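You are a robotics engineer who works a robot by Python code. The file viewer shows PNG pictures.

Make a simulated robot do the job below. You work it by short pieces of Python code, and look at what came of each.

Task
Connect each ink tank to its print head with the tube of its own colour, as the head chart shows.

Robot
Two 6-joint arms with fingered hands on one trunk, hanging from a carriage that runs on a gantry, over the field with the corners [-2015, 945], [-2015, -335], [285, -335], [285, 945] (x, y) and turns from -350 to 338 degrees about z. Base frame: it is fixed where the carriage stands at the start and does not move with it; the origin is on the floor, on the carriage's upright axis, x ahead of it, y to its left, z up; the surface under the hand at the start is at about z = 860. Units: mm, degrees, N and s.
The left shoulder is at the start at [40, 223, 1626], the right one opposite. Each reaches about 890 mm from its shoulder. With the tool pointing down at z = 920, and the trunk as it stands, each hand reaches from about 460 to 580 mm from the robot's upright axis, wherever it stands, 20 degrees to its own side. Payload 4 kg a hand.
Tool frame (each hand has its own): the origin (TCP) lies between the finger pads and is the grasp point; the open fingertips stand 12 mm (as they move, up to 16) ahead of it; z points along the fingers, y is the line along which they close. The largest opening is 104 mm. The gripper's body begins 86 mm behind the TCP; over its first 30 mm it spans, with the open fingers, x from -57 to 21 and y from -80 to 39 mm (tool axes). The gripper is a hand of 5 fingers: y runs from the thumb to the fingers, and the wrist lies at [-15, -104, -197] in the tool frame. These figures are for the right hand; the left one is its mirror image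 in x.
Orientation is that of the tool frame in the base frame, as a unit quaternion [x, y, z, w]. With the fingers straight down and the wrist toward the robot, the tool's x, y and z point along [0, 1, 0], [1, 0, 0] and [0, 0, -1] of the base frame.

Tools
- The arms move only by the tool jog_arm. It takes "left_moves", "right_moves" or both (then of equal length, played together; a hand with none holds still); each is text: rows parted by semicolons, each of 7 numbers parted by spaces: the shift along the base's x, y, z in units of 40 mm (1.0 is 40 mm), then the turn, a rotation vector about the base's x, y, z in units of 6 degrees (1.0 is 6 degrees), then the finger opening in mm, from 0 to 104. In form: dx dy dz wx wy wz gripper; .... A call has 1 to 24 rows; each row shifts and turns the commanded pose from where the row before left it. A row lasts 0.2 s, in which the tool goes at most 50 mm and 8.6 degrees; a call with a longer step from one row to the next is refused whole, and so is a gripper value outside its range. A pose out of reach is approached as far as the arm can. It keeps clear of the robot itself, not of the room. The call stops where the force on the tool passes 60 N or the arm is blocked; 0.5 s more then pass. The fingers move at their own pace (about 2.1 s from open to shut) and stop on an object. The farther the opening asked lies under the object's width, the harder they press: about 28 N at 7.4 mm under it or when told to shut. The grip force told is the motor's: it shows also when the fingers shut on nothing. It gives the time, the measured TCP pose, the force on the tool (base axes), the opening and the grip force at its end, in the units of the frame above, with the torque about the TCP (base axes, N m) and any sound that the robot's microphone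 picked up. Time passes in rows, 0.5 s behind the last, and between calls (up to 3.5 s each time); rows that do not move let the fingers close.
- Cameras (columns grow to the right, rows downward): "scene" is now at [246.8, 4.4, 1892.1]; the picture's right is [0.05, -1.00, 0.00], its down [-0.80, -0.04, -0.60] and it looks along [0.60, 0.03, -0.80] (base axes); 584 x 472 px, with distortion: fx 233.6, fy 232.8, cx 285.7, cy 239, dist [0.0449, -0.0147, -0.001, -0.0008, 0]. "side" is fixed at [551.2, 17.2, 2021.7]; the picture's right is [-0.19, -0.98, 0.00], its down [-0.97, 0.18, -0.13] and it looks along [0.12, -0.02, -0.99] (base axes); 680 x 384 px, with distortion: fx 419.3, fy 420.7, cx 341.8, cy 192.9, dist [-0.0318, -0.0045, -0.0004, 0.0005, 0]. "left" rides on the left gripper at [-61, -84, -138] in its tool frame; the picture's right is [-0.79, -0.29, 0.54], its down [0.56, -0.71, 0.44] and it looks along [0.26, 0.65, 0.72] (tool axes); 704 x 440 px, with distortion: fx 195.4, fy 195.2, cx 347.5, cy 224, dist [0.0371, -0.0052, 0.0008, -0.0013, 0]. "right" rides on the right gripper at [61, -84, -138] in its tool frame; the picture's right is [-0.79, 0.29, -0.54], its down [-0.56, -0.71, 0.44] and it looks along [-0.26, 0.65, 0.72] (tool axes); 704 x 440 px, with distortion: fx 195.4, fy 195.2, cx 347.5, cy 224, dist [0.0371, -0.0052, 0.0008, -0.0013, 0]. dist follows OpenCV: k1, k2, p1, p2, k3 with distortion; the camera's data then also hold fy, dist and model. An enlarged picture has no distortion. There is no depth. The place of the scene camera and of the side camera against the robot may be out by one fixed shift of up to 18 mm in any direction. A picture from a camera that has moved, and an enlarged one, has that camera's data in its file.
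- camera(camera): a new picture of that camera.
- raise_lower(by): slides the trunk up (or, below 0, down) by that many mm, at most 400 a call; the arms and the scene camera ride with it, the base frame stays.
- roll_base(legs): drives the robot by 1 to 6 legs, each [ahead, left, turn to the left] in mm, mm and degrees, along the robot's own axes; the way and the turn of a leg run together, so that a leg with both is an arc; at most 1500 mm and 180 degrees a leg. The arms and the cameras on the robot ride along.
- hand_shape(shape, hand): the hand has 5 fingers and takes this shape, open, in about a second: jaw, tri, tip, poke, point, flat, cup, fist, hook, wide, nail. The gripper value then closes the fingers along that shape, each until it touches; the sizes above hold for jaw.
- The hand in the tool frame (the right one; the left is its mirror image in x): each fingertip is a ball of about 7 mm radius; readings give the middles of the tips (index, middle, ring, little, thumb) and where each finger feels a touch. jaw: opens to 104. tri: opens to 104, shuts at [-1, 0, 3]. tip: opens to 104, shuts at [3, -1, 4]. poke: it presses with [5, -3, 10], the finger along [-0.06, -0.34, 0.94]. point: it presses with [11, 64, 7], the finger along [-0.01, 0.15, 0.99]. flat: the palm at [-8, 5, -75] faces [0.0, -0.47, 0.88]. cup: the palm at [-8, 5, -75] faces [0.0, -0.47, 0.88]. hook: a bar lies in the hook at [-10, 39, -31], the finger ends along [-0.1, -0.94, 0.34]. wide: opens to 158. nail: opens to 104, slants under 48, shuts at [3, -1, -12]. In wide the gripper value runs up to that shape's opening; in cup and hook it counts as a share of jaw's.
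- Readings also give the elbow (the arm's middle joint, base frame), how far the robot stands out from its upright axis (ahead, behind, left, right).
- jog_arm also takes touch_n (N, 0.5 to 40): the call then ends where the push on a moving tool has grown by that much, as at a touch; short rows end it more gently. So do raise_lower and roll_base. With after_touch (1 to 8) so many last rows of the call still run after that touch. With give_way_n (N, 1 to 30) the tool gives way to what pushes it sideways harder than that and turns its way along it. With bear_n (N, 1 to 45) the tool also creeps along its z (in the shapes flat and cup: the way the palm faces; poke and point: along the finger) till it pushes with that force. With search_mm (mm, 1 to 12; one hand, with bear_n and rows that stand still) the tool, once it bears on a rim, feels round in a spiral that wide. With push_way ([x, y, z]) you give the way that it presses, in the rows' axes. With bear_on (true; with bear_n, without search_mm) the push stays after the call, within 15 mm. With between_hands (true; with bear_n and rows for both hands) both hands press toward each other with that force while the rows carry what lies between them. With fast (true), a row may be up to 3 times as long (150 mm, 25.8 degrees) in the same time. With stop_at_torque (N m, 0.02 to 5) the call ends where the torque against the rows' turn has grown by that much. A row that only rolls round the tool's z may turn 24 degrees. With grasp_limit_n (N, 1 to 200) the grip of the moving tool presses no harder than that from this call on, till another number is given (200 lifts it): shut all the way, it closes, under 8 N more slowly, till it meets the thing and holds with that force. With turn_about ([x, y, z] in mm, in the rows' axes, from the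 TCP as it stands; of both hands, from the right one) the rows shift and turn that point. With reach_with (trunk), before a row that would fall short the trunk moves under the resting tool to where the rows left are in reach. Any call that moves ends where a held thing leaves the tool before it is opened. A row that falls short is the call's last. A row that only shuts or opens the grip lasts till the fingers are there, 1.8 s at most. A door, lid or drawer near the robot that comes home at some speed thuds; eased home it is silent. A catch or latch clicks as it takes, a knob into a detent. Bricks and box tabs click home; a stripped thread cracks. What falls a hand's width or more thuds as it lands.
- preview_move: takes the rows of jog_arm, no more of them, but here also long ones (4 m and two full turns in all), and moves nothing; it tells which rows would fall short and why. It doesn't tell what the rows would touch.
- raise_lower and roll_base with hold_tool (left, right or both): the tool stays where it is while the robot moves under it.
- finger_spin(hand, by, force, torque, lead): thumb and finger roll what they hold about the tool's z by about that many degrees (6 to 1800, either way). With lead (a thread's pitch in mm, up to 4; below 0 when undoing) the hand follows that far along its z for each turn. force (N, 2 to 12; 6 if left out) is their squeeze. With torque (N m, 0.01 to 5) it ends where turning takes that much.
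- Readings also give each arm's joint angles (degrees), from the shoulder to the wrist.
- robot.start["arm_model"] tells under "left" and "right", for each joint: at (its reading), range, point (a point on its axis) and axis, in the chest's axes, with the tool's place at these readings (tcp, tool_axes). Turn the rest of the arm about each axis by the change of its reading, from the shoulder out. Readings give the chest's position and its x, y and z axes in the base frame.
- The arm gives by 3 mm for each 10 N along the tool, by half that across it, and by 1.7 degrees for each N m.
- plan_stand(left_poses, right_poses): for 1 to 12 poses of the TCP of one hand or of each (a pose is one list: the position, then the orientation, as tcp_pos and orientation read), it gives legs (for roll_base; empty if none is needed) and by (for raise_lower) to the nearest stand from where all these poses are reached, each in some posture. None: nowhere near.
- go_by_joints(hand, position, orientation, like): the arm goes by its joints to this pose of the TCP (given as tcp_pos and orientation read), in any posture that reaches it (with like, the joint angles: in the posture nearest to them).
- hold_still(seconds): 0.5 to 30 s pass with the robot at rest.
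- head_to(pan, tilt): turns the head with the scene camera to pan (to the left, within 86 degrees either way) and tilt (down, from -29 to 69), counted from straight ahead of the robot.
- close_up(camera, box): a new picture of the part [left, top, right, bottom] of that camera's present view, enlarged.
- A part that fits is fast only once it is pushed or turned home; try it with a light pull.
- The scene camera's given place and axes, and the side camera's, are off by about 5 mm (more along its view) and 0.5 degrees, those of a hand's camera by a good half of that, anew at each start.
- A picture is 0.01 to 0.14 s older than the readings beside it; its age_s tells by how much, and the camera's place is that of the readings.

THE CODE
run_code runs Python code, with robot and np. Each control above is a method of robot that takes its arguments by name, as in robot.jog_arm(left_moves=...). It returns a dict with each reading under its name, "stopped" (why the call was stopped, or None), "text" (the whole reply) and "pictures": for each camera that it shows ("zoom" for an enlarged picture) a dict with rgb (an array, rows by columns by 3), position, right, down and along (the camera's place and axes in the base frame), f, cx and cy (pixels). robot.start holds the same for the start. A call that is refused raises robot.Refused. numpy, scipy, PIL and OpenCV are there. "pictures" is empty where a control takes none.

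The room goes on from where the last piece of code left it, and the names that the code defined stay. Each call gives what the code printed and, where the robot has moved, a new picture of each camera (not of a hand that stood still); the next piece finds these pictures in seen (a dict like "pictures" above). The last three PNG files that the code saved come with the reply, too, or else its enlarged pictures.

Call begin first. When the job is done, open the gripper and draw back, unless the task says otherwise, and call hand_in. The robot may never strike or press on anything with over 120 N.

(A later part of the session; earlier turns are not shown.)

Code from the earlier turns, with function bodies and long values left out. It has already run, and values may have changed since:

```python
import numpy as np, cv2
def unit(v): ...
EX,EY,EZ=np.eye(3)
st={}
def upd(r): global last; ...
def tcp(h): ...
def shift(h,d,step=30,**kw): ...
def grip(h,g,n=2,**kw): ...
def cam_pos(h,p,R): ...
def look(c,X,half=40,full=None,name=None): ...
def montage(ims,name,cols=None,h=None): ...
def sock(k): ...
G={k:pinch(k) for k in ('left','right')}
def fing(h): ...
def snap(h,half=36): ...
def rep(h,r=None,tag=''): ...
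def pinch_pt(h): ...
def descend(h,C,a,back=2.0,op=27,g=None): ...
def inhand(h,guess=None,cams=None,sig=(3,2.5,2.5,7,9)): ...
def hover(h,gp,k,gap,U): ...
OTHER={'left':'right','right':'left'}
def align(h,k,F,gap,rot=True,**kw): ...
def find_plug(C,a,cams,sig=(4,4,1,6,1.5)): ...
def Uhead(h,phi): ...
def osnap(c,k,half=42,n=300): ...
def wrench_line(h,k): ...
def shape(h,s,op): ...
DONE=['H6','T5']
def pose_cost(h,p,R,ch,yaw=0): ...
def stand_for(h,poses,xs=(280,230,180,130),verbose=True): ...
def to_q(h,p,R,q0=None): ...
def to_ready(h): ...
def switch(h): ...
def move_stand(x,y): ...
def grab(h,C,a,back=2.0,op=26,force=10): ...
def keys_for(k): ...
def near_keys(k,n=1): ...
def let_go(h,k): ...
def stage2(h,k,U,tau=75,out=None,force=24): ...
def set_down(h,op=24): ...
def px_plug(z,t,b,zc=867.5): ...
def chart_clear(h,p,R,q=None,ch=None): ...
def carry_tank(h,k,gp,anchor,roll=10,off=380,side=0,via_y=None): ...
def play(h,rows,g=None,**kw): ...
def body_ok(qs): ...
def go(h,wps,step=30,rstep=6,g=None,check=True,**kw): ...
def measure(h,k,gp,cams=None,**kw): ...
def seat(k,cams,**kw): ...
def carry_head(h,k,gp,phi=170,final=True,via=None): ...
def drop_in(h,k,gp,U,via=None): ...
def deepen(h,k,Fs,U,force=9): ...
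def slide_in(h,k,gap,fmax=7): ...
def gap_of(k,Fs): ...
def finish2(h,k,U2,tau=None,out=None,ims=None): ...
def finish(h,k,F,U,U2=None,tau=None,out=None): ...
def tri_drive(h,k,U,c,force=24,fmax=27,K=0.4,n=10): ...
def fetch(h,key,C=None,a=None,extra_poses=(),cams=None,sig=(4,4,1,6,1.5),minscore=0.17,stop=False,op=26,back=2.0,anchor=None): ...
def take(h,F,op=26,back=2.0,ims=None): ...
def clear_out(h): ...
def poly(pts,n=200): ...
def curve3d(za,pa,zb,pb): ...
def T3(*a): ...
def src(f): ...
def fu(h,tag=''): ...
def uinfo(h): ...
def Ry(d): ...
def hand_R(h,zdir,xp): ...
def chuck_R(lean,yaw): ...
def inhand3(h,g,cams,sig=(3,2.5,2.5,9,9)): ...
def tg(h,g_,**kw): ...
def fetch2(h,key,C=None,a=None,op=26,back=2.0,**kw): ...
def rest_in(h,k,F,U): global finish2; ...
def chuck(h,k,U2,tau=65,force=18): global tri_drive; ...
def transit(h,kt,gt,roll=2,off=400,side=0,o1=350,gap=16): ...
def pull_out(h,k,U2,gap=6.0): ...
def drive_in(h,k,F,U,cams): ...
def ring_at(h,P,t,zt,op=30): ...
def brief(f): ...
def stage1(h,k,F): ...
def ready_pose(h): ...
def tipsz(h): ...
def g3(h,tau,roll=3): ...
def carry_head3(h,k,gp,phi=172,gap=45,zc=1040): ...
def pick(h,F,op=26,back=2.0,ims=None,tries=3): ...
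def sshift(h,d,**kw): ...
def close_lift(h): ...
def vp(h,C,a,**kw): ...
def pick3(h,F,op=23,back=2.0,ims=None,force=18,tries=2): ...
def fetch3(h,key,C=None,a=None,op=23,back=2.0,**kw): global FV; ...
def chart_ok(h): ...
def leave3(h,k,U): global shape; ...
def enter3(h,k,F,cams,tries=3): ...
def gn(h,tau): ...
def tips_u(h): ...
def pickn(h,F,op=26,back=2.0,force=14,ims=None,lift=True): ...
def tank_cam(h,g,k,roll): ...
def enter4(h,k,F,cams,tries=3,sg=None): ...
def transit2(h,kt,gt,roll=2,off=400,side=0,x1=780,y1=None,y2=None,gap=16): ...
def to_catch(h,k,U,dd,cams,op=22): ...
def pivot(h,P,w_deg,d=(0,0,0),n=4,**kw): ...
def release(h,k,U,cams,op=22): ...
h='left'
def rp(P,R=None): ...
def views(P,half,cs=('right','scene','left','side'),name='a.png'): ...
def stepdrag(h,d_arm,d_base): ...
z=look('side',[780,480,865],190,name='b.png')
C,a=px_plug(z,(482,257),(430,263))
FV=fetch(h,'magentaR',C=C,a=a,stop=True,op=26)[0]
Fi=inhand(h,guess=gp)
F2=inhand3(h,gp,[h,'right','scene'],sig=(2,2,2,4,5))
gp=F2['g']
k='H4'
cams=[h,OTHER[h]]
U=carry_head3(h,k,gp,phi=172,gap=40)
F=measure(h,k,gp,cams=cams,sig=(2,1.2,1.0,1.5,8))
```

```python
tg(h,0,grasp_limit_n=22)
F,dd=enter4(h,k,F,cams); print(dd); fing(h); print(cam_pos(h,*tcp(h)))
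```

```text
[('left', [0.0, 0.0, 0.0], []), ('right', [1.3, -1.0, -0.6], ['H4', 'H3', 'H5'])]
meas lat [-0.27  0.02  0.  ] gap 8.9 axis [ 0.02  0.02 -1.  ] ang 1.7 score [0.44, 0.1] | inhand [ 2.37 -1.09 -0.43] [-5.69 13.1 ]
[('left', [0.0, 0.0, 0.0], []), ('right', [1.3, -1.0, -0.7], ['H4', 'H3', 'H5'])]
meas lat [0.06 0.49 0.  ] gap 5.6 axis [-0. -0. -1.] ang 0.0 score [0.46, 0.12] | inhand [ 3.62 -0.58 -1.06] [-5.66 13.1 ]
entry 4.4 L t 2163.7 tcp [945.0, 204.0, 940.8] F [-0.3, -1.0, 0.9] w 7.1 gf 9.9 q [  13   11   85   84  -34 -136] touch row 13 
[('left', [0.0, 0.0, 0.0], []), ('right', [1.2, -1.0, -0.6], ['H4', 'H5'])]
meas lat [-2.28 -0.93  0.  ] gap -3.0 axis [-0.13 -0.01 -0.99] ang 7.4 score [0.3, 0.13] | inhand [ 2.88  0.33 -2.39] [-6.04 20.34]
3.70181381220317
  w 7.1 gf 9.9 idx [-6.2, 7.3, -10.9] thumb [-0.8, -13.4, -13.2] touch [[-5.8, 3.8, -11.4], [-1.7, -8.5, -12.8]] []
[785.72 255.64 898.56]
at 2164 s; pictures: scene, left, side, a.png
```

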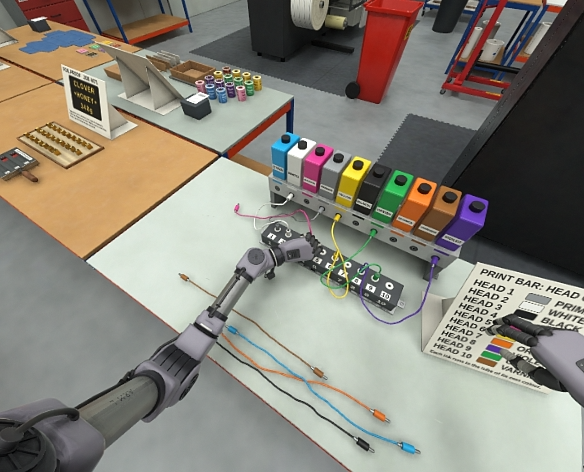

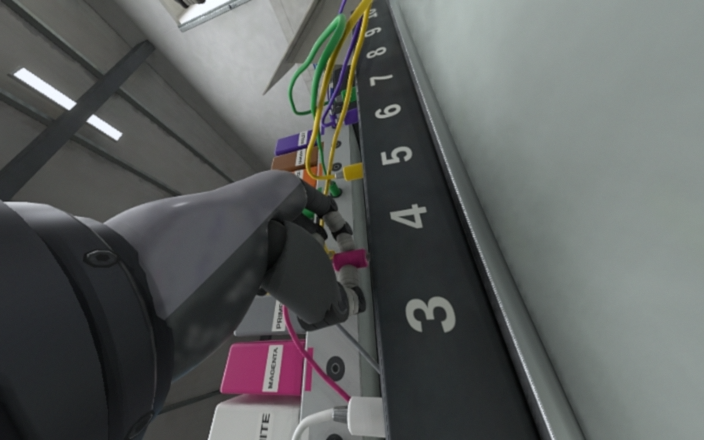

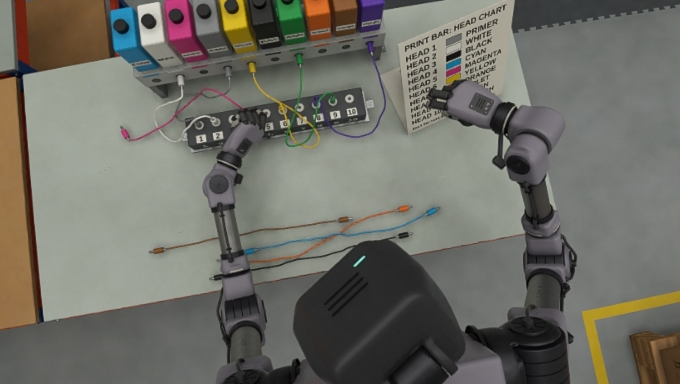

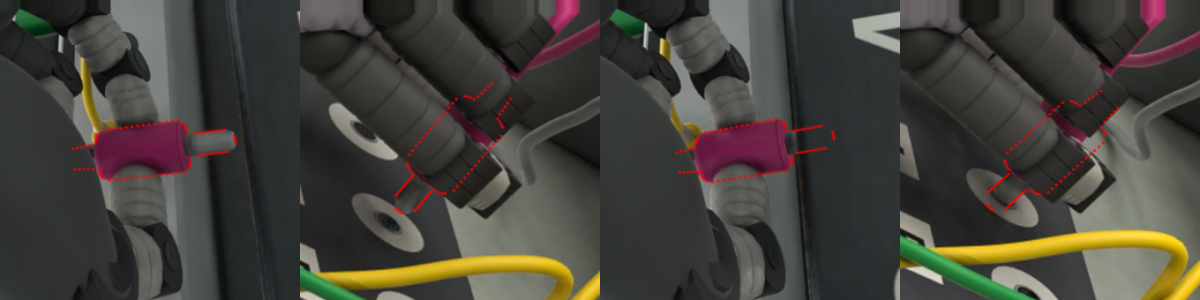

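```python
def push_catch(h,k,dd,dx=(0,0),n=8,fstop=5.6,dmax=10.3):
    p0=tcp(h)[0]; 
    if np.any(dx): shift(h,[dx[0],dx[1],0],step=0.8)
    for i in range(n):
        shift(h,[0,0,-1.2],step=0.6); p,R=tcp(h); f=st[h+'_force']; d=dd+(p0-p)[2]
        print('  d %.1f'%d,p.round(1),f,wrench_line(h,k).round(),st[h+'_grip_force'],st[h+'_grip_width'])
        if f[2]>fstop or d>dmax: break
    return d
tg(h,0,grasp_limit_n=15)
d=push_catch(h,k,3.7,dx=(-1.5,0)); fing(h)
montage([osnap(h,k),osnap('right',k),osnap('scene',k)],'a.png',3,h=400)
```

```text
d 3.1 [945.8 204.9 940.9] [0.4, -0.2, 1.8] [  8. -10.   0.] 6.8 7.8
  d 4.6 [944.4 204.6 939.4] [0.4, -0.7, 2.3] [-27.   7.   0.] 14.3 7.9
  d 4.7 [944.3 205.1 939.3] [0.1, -0.6, 3.2] [-38.   9.   0.] 14.9 7.5
  d 6.2 [945.1 204.6 937.8] [0.0, -1.0, 2.8] [-20.  28.   0.] 15.1 7.5
  d 8.4 [944.4 203.6 935.6] [0.2, 0.0, 3.7] [20.  5.  0.] 14.3 7.4
  d 8.7 [944.2 203.6 935.3] [0.2, -0.3, 5.0] [-22.  12.   0.] 15.2 7.2
  d 8.9 [944.6 204.7 935.1] [0.6, 0.0, 4.5] [-15.  25.   0.] 14.7 7.2
  d 10.3 [945.5 204.2 933.7] [-0.2, -0.5, 7.4] [16. 37.  0.] 15.0 7.2
  w 7.2 gf 15.0 idx [-6.5, 8.9, -12.5] thumb [0.9, -13.2, -14.3] touch [[-5.1, 5.0, -11.6], [-0.7, -9.1, -13.9]] []
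at 2173 s; pictures: scene, left, side, a.png
```

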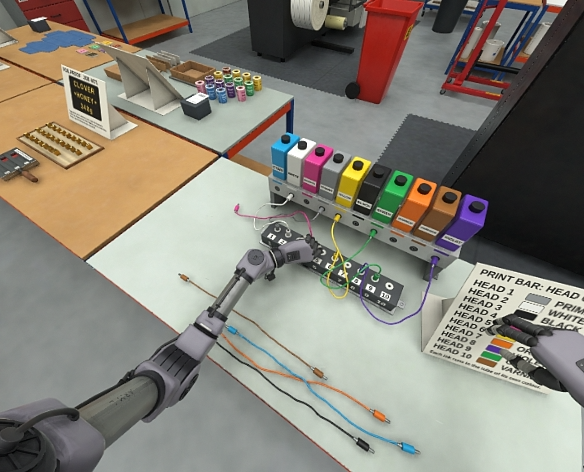

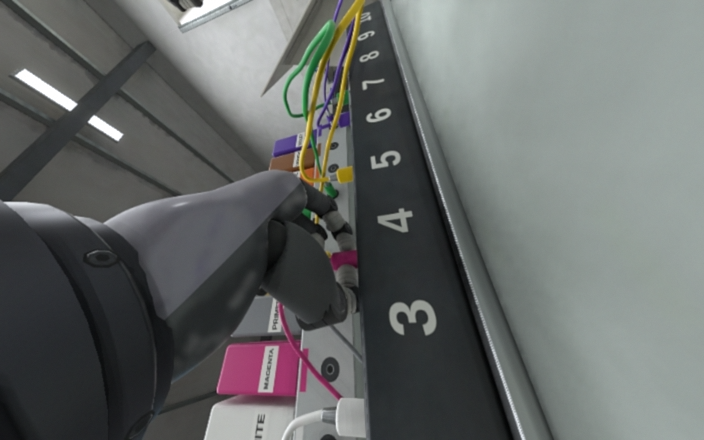

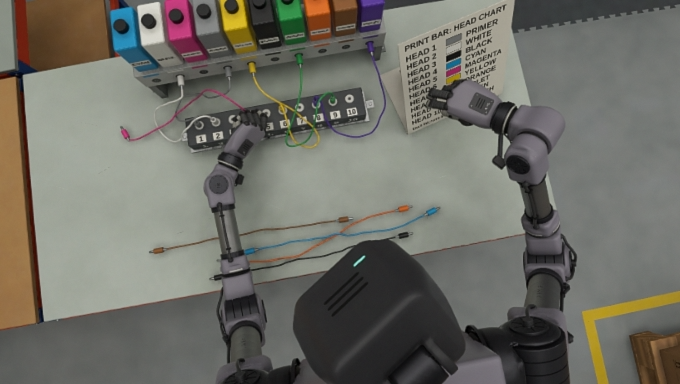

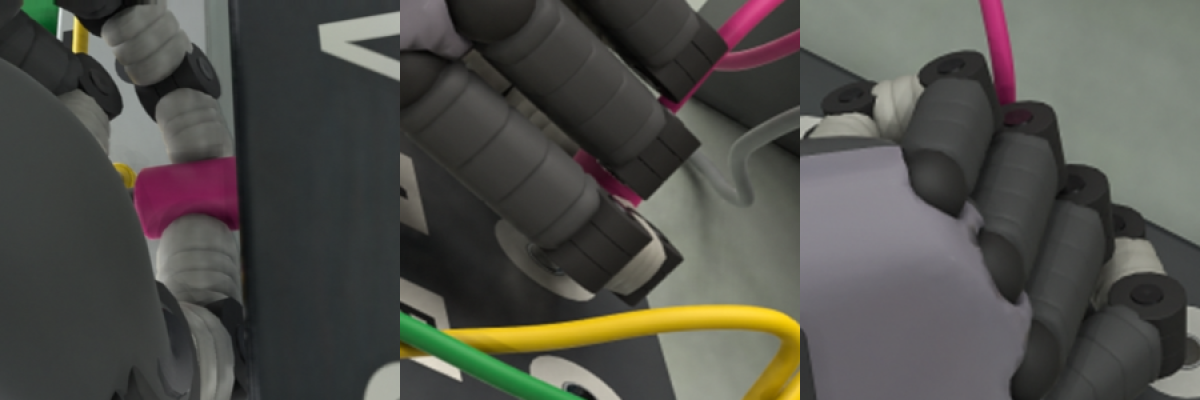

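```python
Fs=release(h,k,U,cams)
z1=look('side',[970,390,920],150,name='b.png'); z2=look('scene',[970,390,920],130,name='c.png')
```

```text
open L t 2175.0 tcp [944.0, 204.9, 932.7] F [-0.1, -0.5, 0.5] w 24.6 gf 0.0 q [  13   11   84   86  -34 -139]  
 L t 2176.3 tcp [937.5, 202.4, 944.9] F [-0.2, -0.2, 1.3] w 24.2 gf 0.1 q [  11   11   88   82  -34 -134]  
 L t 2178.5 tcp [923.6, 200.4, 957.5] F [0.3, -0.9, -1.3] w 24.2 gf 0.0 q [   8   10   94   78  -34 -129]  
H4 shoulder gap 4.9 lat [-0.67 -0.72  0.  ] axis [ 0.01 -0.02 -1.  ] [0.43, 0.29]
at 2179 s; pictures: scene, left, side, a.png, b.png, c.png
```

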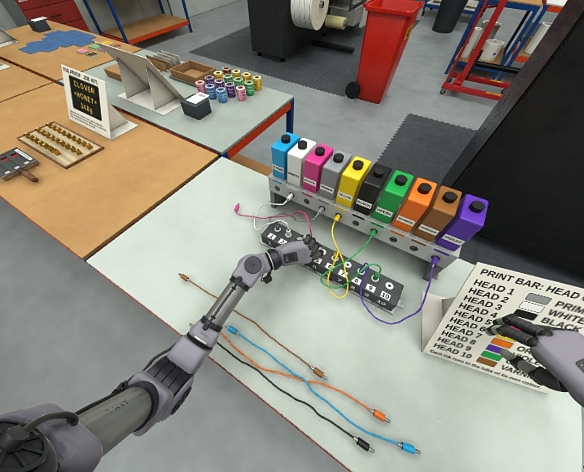

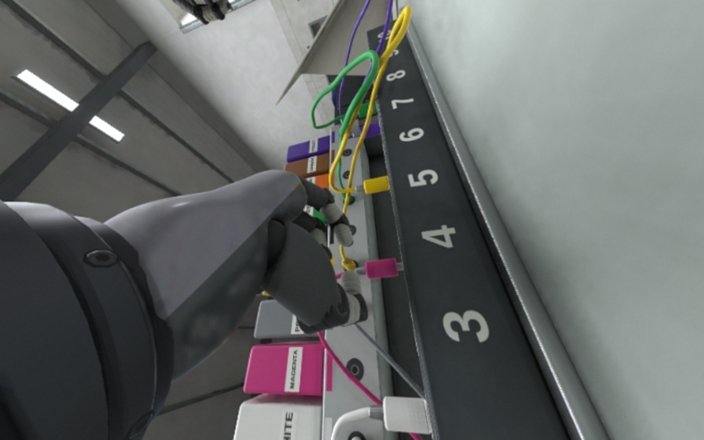

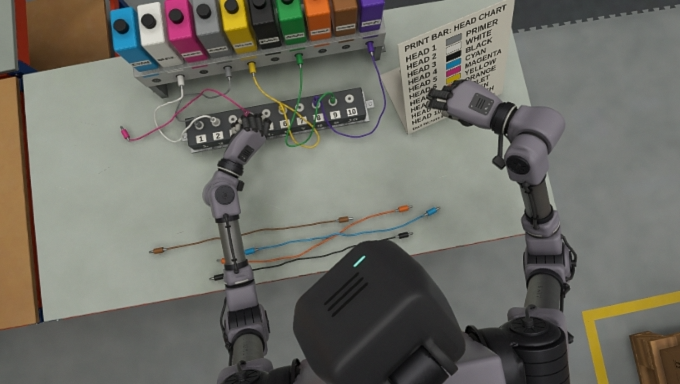

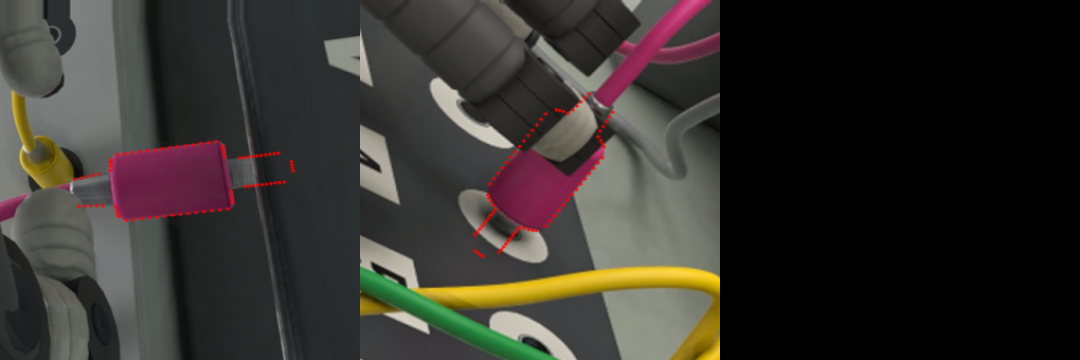

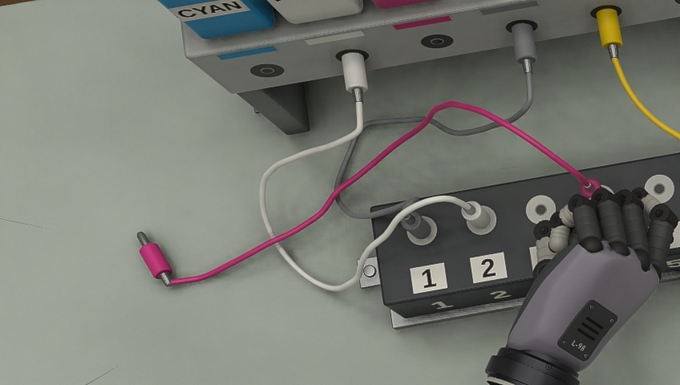

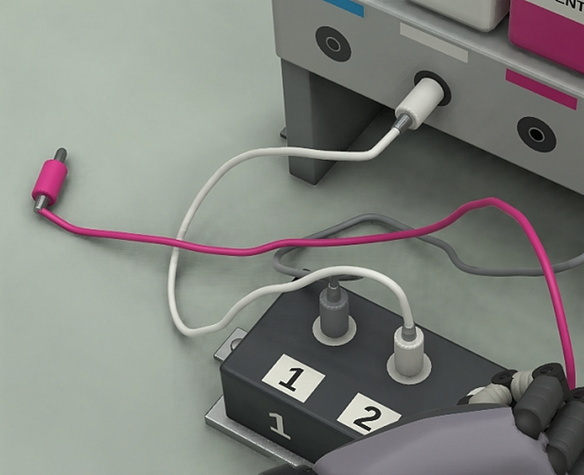

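```python
U2=Uhead(h,160)
out=chuck(h,k,U2,65,force=20); fing(h)
assert st[h+'_grip_force']>10
gt=pull_out(h,k,U2,gap=5.0)
r=shift(h,[0,0,22],step=4,touch_n=4); rep(h); fing(h)
Fi=inhand3(h,gt,[h,OTHER[h]],sig=(2,2,2,6,6)); gt=Fi['g']
montage(Fi['ims'],'a.png',3,h=400)
```

```text
at grip [-0.25 -0.31  0.65] [0.1, 0.2, 0.9] None
  w 2.7 gf 19.4 idx [-5.9, 9.0, 5.1] thumb [0.9, -12.2, 2.9] touch [[-4.5, 6.3, 6.1], [1.2, -8.3, 3.1]] [[6.9, 5.8, 3.3]]
chucked L t 2192.7 tcp [930.1, 202.8, 942.6] F [-0.6, -0.3, 0.7] w 2.7 gf 19.4 q [ 30   2  82  29 -78 -76]  
  w 2.7 gf 19.4 idx [-5.9, 9.0, 5.1] thumb [0.9, -12.2, 2.9] touch [[-4.5, 6.3, 6.1], [1.2, -8.3, 3.1]] [[6.9, 5.8, 3.3]]
out L t 2195.1 tcp [930.6, 204.3, 962.5] F [0.2, 1.2, 0.8] w 2.3 gf 20.2 q [ 31   2  85  29 -81 -75]  
  w 2.3 gf 20.2 idx [-5.9, 9.0, 5.1] thumb [0.9, -12.2, 2.9] touch [[-3.2, 6.1, 4.9], [1.7, -8.5, 4.0]] [[7.5, 6.5, 3.2]]
 L t 2196.7 tcp [930.8, 206.1, 982.5] F [0.1, -0.3, 0.2] w 2.3 gf 20.5 q [ 32   2  87  29 -84 -73]  
  w 2.3 gf 20.5 idx [-5.9, 9.0, 5.1] thumb [0.9, -12.2, 2.9] touch [[-4.6, 6.2, 5.3], [2.5, -8.2, 3.5]] [[7.0, 5.8, 3.7]]
inhand3 [array([-2.57,  0.59,  8.67]), array([-0.38, -0.02,  0.92]), array([-0.92, -0.  , -0.38])] [0.32, 0.33] [ 2.51 -2.29]
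at 2197 s; pictures: scene, left, side, a.png
```

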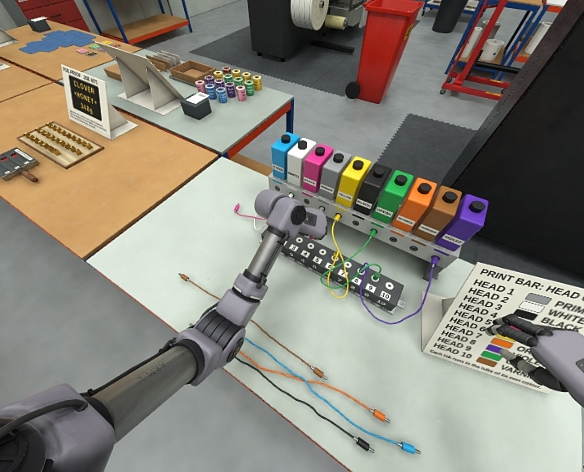

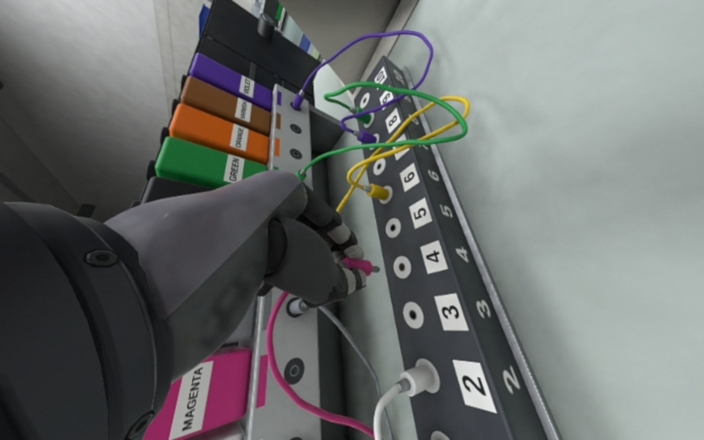

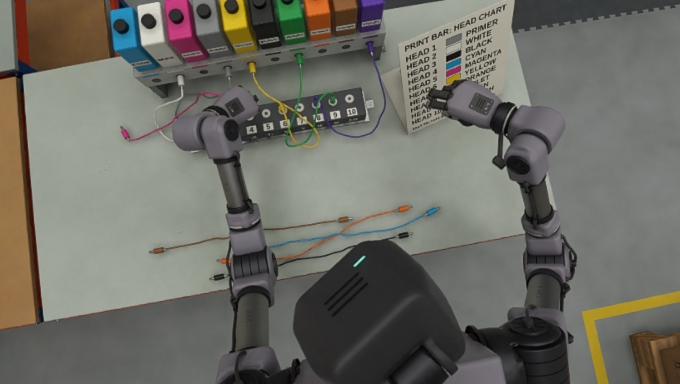

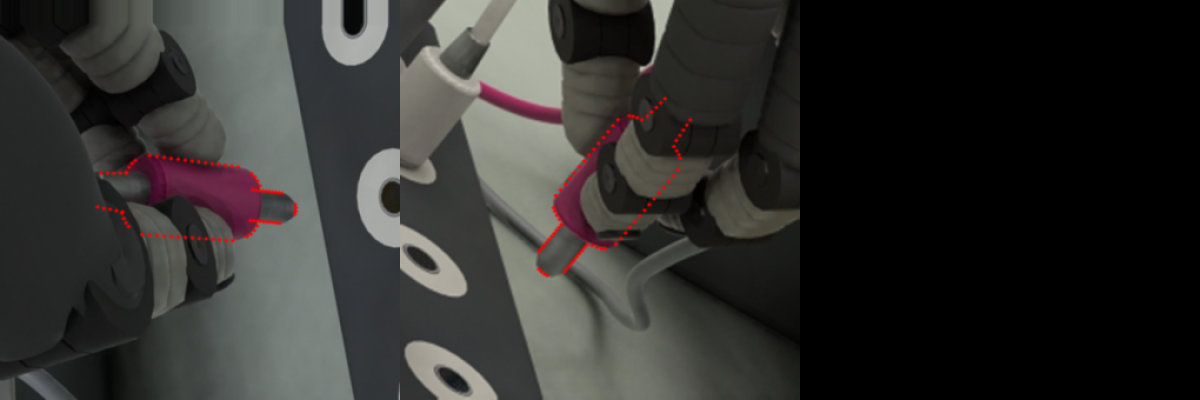

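```python
kt='T3'
U=transit2(h,kt,gt,roll=35,off=400,x1=850,y1=330,y2=237)
cams=[h,OTHER[h],'side']
F=measure(h,kt,gt,cams=cams); montage(F['ims'],'a.png',3,h=360)
z1=look('right',sock('H2')+[35,0,50],90,name='b.png')
```

```text
rolled [279.2, -108.1, 1344.9] [279.4, -109.6, 0.0] None []
  w 2.2 gf 20.3 idx [-6.0, 9.2, 4.1] thumb [2.7, -12.4, 3.7] touch [[-3.9, 5.0, 4.4], [2.2, -8.0, 3.8]] [[6.8, 5.0, 3.1]]
hover L t 2213.2 tcp [993.5, 290.2, 989.6] F [-1.8, 0.0, 0.5] w 2.2 gf 19.5 q [ 28   8  72 -16 -51 138]  
  w 2.2 gf 19.5 idx [-6.0, 9.2, 4.1] thumb [2.7, -12.4, 3.7] touch [[-4.6, 4.8, 4.9], [2.1, -7.3, 2.5]] [[7.7, 4.9, 2.1]]
[('left', [0.6, -0.4, 0.8], ['T3', 'T1']), ('right', [-0.8, -0.1, -0.3], ['T3', 'T1', 'T6']), ('side', [0.0, -0.0, -0.1], ['T3', 'T1', 'T6'])]
meas lat [ 0.   -4.38 -4.95] gap 16.8 axis [ 1.   -0.08 -0.06] ang 5.6 score [0.28, 0.41, 0.3] | inhand [  6.01   0.77 -21.6 ] [  2.68 -42.5 ]
at 2224 s; pictures: scene, right, left, side, a.png, b.png
```

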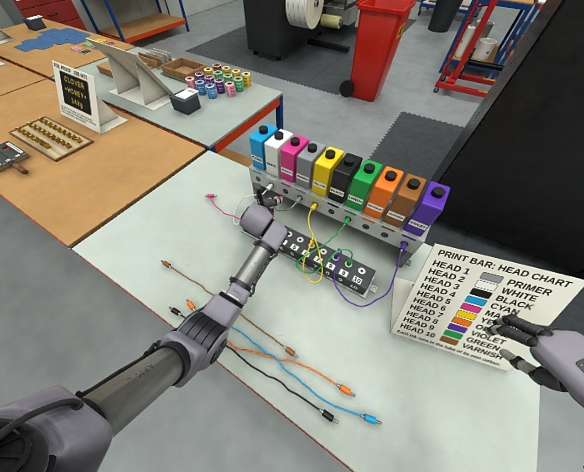

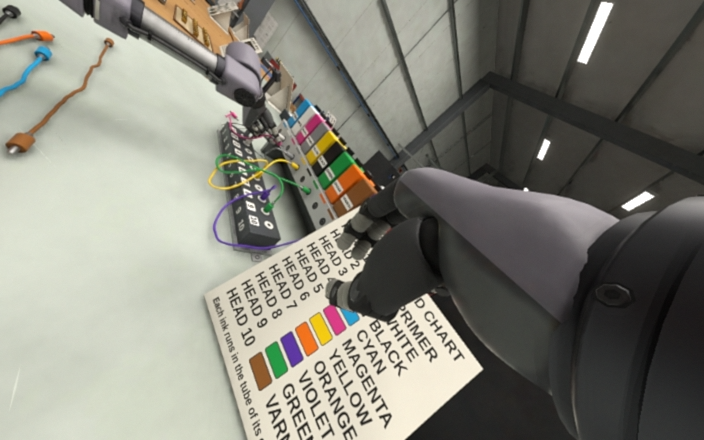

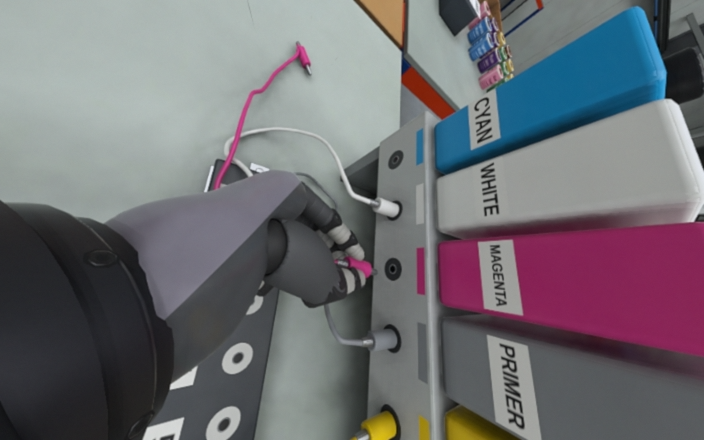

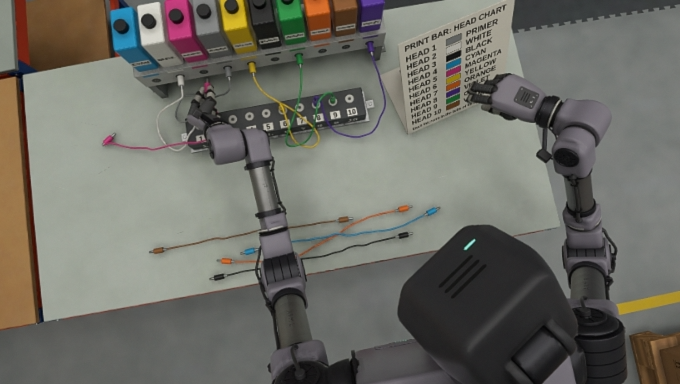

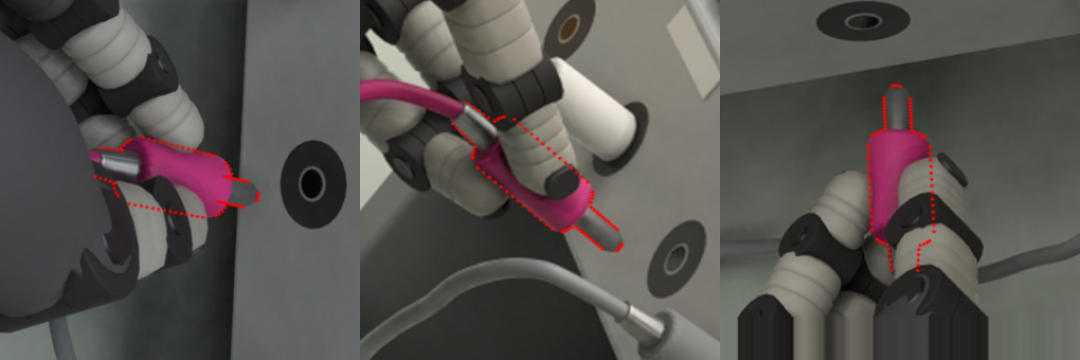

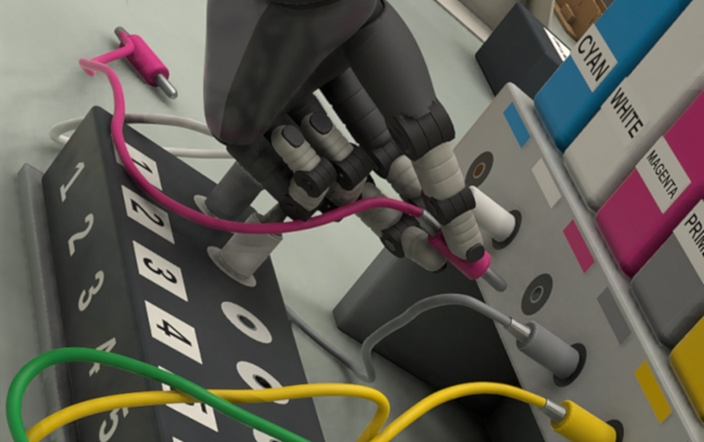

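```python
align(h,kt,F,12); rep(h); F=measure(h,kt,F['g'],cams=cams,sig=(2,2,2,4,5))
ok,F=drive_in(h,kt,F,U,cams)
print(DONE); rep(h); fing(h)
```

```text
L t 2230.4 tcp [997.9, 292.0, 991.4] F [-1.1, -0.4, 0.5] w 2.2 gf 19.4 q [ 28   6  69 -23 -48 146]  
[('left', [0.9, -0.8, -0.0], ['T3', 'T1']), ('right', [-0.8, -0.1, -0.3], ['T3', 'T1', 'T6']), ('side', [0.0, -0.0, -0.1], ['T3', 'T1', 'T6'])]
meas lat [ 0.   -0.42 -2.35] gap 12.2 axis [ 1.   -0.05 -0.05] ang 4.2 score [0.26, 0.38, 0.35] | inhand [  6.48   1.51 -20.14] [  1.26 -46.33]
[('left', [1.1, -0.6, -1.2], ['T3', 'T1']), ('right', [-0.8, -0.1, -0.3], ['T3', 'T1', 'T6']), ('side', [-0.0, -0.0, -0.1], ['T3', 'T1', 'T6'])]
meas lat [ 0.   -1.53 -0.08] gap 3.9 axis [ 1.   -0.02 -0.02] ang 1.6 score [0.31, 0.33, 0.32] | inhand [  7.01   1.59 -20.44] [  0.86 -47.83]
[('left', [0.7, -1.0, 0.5], ['T3', 'T1']), ('right', [-0.8, -0.1, -0.3], ['T3', 'T1', 'T6']), ('side', [-0.0, -0.0, -0.1], ['T3', 'T1', 'T6'])]
meas lat [ 0.    0.85 -0.64] gap 2.4 axis [ 1.    0.   -0.02] ang 1.4 score [0.31, 0.31, 0.31] | inhand [  6.39   2.16 -22.72] [  1.39 -49.09]
[('left', [1.7, -1.7, 0.8], ['T3', 'T1']), ('right', [-0.8, -0.0, -0.4], ['T3', 'T1', 'T6']), ('side', [0.0, -0.0, -0.1], ['T3', 'T1', 'T6'])]
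meas lat [ 0.    0.21 -0.04] gap 2.6 axis [ 1.   -0.   -0.02] ang 1.2 score [0.3, 0.33, 0.33] | inhand [  5.44   2.4  -22.28] [  1.88 -50.15]
slide L t 2276.4 tcp [1011.5, 290.3, 992.9] F [-1.6, 0.8, 2.5] w 0.6 gf 20.4 q [ 30   5  61 -34 -40 160] touch row 9  
depth 3.5 M [  0. 239.  21.]
  push fa 16.6 fu 1.0 ft -3.0 | back 17.6 u -1.5 t -0.4 | Mu 56 Mt -72 | th [1.9, -10.7, 1.8] touch xx--x gf 25  
  push fa 15.8 fu -0.8 ft -3.7 | back 14.4 u 0.2 t -0.2 | Mu 91 Mt -12 | th [1.9, -10.7, 1.8] touch xx--x gf 24 ['heard: snap'] 
snap True
  pull fa 5.5 ;  pull fa -2.9 ;
['H6', 'T5', 'H8', 'T10', 'H9', 'T7', 'T4', 'H1', 'T2', 'H2', 'T3']
 L t 2285.0 tcp [1022.1, 289.6, 994.7] F [2.9, 4.9, -7.6] w 0.1 gf 23.8 q [ 32   5  59 -35 -41 160]  
  w 0.1 gf 23.8 idx [-6.2, 8.8, 5.0] thumb [1.9, -10.7, 1.8] touch [[-4.1, 6.2, 6.0], [2.5, -5.8, 2.9]] [[8.1, 5.9, 5.3]]
at 2285 s; pictures: scene, left, side, a.png
```

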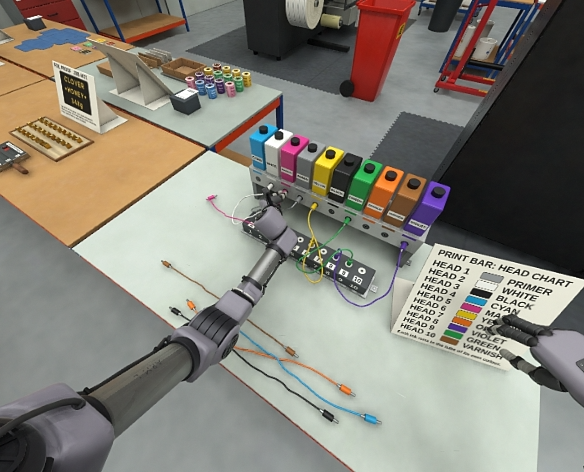

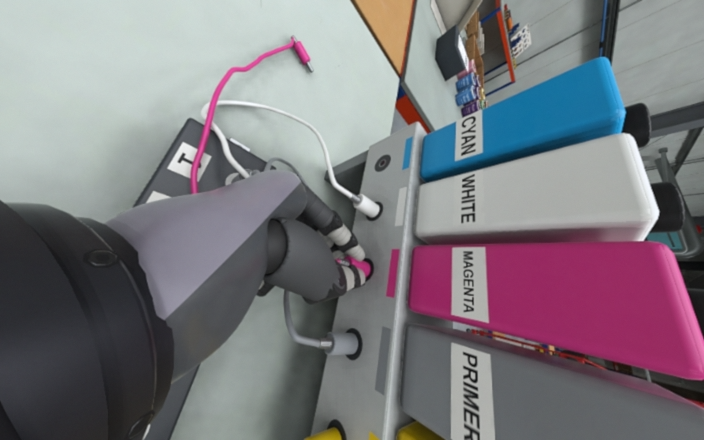

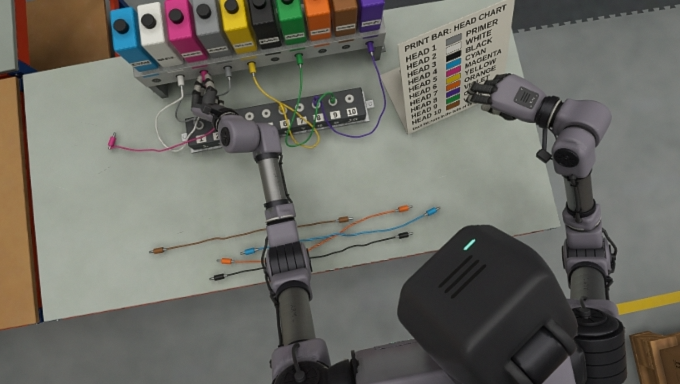

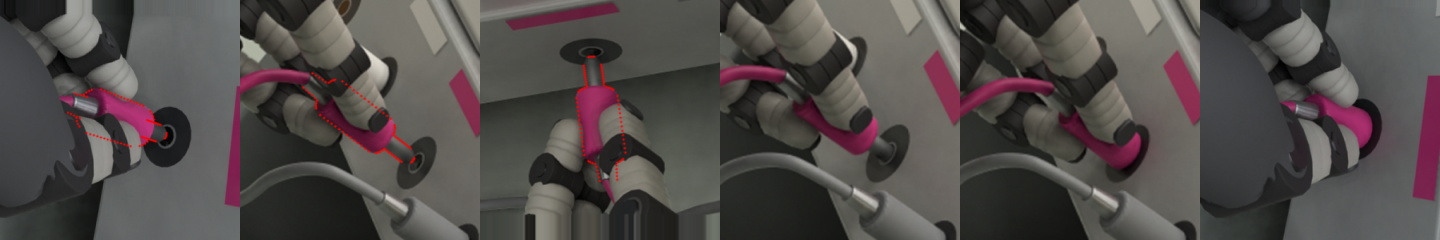

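```python
def leave_t(h,k,U,op=25):
    grip(h,op,3); rep(h,tag='open')
    for d,stp in ((-EX*10+U*6,3),(-EX*6+U*20,3),(np.array([-12,0,25.]),5),(np.array([-20,0,35.]),8)):
        r=shift(h,d,step=stp,touch_n=3.5); rep(h)
        if r['stopped']: print('STOPPED'); break
    Fs=seat(k,[h,OTHER[h],'side']); montage(Fs['ims'],'a.png',3,h=360); return r['stopped']
s_=leave_t(h,kt,U)
if not s_: clear_out(h)
z1=look('side',[950,400,900],190,name='b.png')
```

```text
open L t 2287.6 tcp [1023.1, 290.1, 993.6] F [-0.2, -0.1, 2.4] w 27.0 gf 0.1 q [ 32   5  59 -34 -41 160]  
 L t 2289.3 tcp [1011.4, 290.6, 1005.9] F [0.0, 0.1, 0.8] w 26.7 gf 0.1 q [ 30   5  64 -33 -42 158]  
 L t 2291.2 tcp [1005.0, 302.7, 1021.6] F [0.1, 0.1, 0.8] w 26.7 gf 0.1 q [ 29   6  68 -29 -45 155]  
 L t 2292.8 tcp [993.2, 302.7, 1046.8] F [0.0, 0.1, -0.1] w 26.7 gf 0.0 q [ 27   7  76 -26 -50 151]  
 L t 2294.9 tcp [973.7, 302.3, 1079.8] F [-1.1, -0.5, 0.6] w 26.7 gf 0.0 q [ 26   7  85 -23 -58 147]  
T3 shoulder gap 0.4 lat [ 0.    0.09 -0.14] axis [ 1.    0.02 -0.01] [0.02, 0.4, 0.4]
obs L t 2299.4 tcp [788.3, 127.3, 1084.6] F [-0.2, 0.1, -0.3] w 26.7 gf 0.1 q [ 13  23 126  43 -89  50]
at 2299 s; pictures: scene, left, side, a.png, b.png
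```

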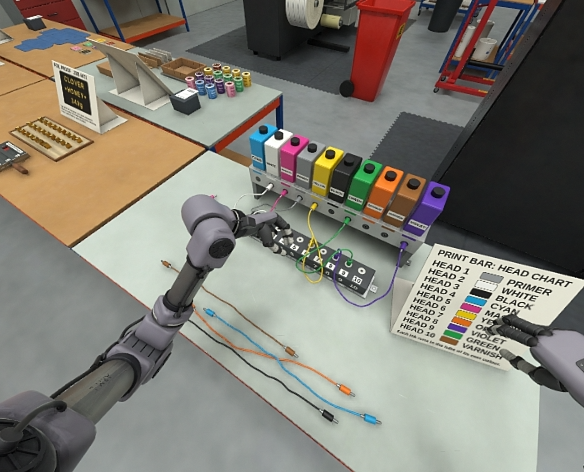

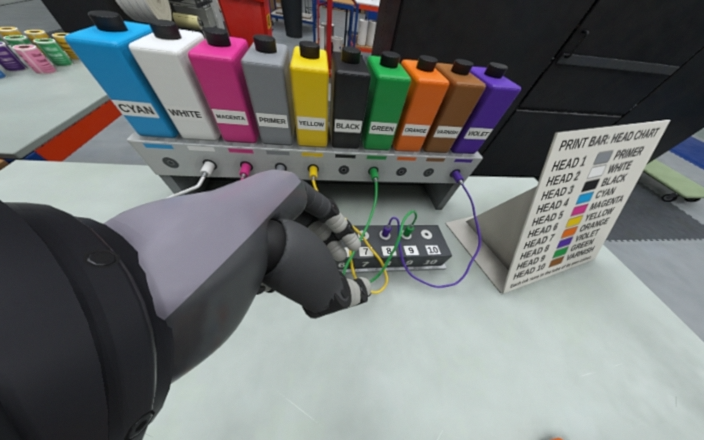

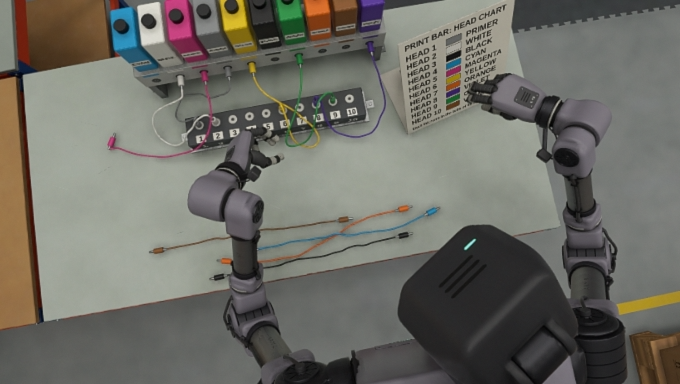

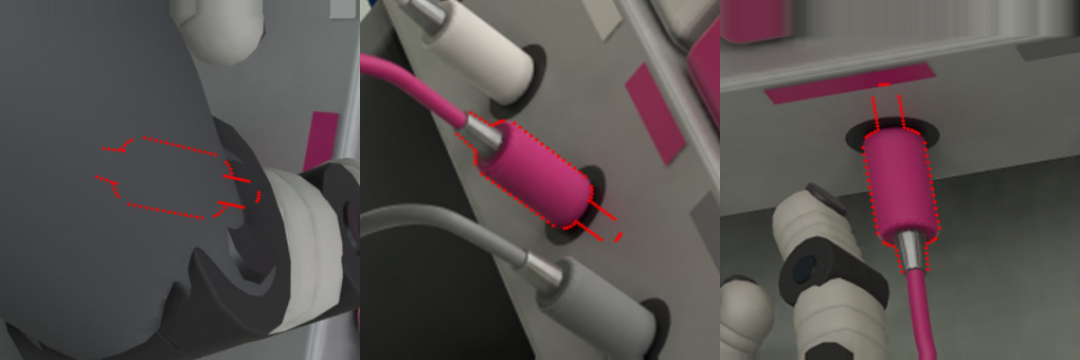

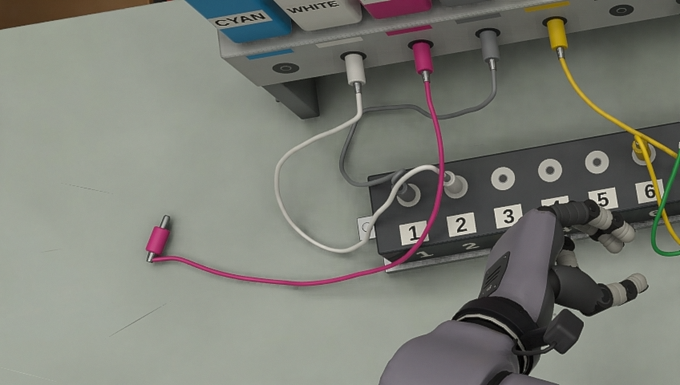

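```python
C,a=px_plug(z1,(168,214),(149,262)); print(C,a)
shape(h,'nail',26)
FV=None
FV=fetch(h,'magentaL',C=C,a=a,stop=True,op=26)[0]
print(FV['C'],FV['a'],FV['score']); rep(h); montage(FV['ims'],'a.png',3,h=300)
```

```text
[949.66 608.66 867.5 ] [ 0.88 -0.47  0.  ]
stand 0.9 280 193 [[31, 8, 51, -23, -48, 93], [23, 13, 79, -12, -68, 85], [27, 15, 89, -10, -81, 81]]
rolled [280.1, 196.4, 1344.3] [278.2, 193.6, -0.1] None []
plug [947.18 609.45 867.03] dir -27.5 pitch -0.8 score [0.55, 0.41] off [ 1.44 -0.88]
STOPPED after view
[947.18 609.45 867.03] [ 0.89 -0.46 -0.01] [0.55, 0.41]
 L t 2309.0 tcp [908.6, 630.8, 939.2] F [-0.9, 0.2, -0.4] w 26.2 gf 0.1 q [ 22  13  80 -13 -67  85]
at 2309 s; pictures: scene, right, left, side, a.png
```

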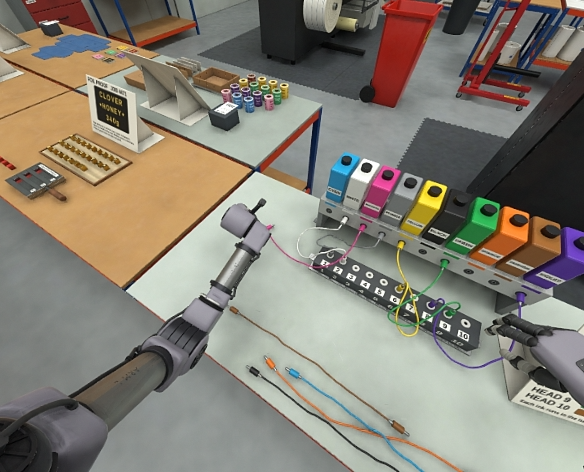

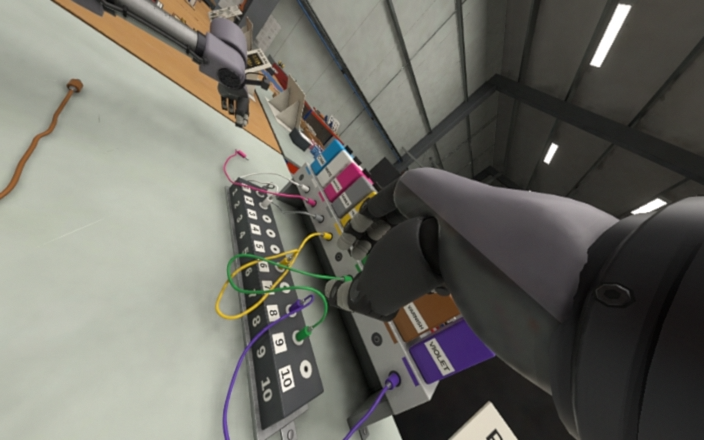

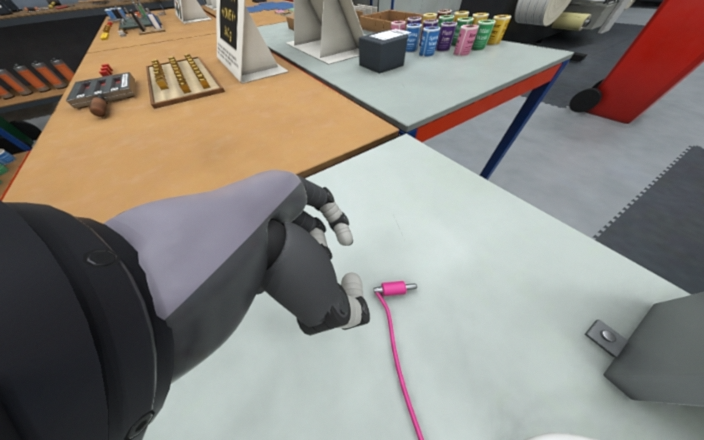

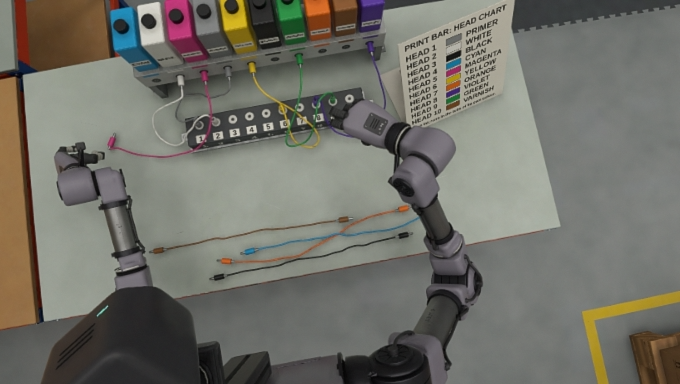

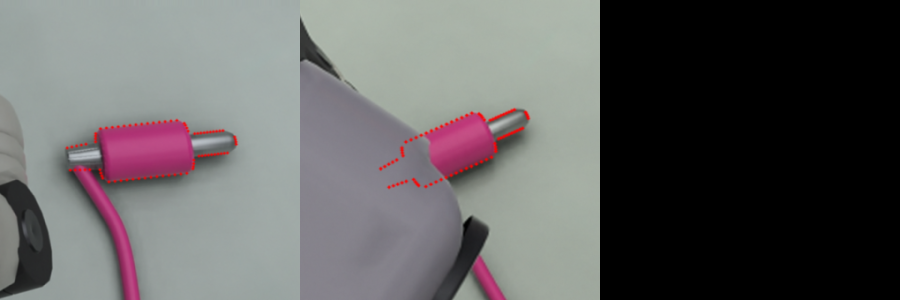

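```python
a=unit(FV['a']*[1,1,0]); descend(h,FV['C'],a,back=-6.0,op=26); tipsz(h)
ims=[snap(h)]
sshift(h,-a*6.5,step=1.5); rep(h); tipsz(h); ims.append(snap(h))
Fq=find_plug(FV['C'],a,[h,'scene']); print(Fq['C']-FV['C'],Fq['a'],pinch_pt(h)-Fq['C'])
montage(ims+Fq['ims'],'a.png',4,h=300)
```

```text
down L t 2313.5 tcp [954.1, 605.7, 857.5] F [0.2, 0.5, 1.6] w 26.1 gf 0.1 q [ 31   8  51 -23 -49  94] touch row 10 
  pinch-C [-1.23 -0.17  3.43]
  w 26.1 gf 0.1 idx [-7.7, 18.9, -11.1] thumb [-0.9, -21.5, -14.5] touch [None, None] [[11.3, 3.0, -23.7]]
  tips z idx 869.4 mid 894.0 th 872.2 F [0.2, 0.5, 1.6] touch [False, True, False, False, False] w 26.1 gf 0.1
 L t 2314.8 tcp [947.5, 608.2, 855.9] F [-0.4, 0.3, 0.1] w 26.1 gf 0.0 q [ 30   8  53 -22 -50  93]  
  tips z idx 867.8 mid 892.4 th 870.6 F [-0.4, 0.3, 0.1] touch [False, True, False, False, False] w 26.1 gf 0.0
plug [951.04 607.67 866.65] dir -26.0 pitch -1.8 score [0.55, 0.3] off [0.15 0.08]
[ 3.86 -1.78 -0.39] [ 0.9  -0.44 -0.03] [-6.37  1.33  2.22]
at 2315 s; pictures: scene, left, side, a.png
```

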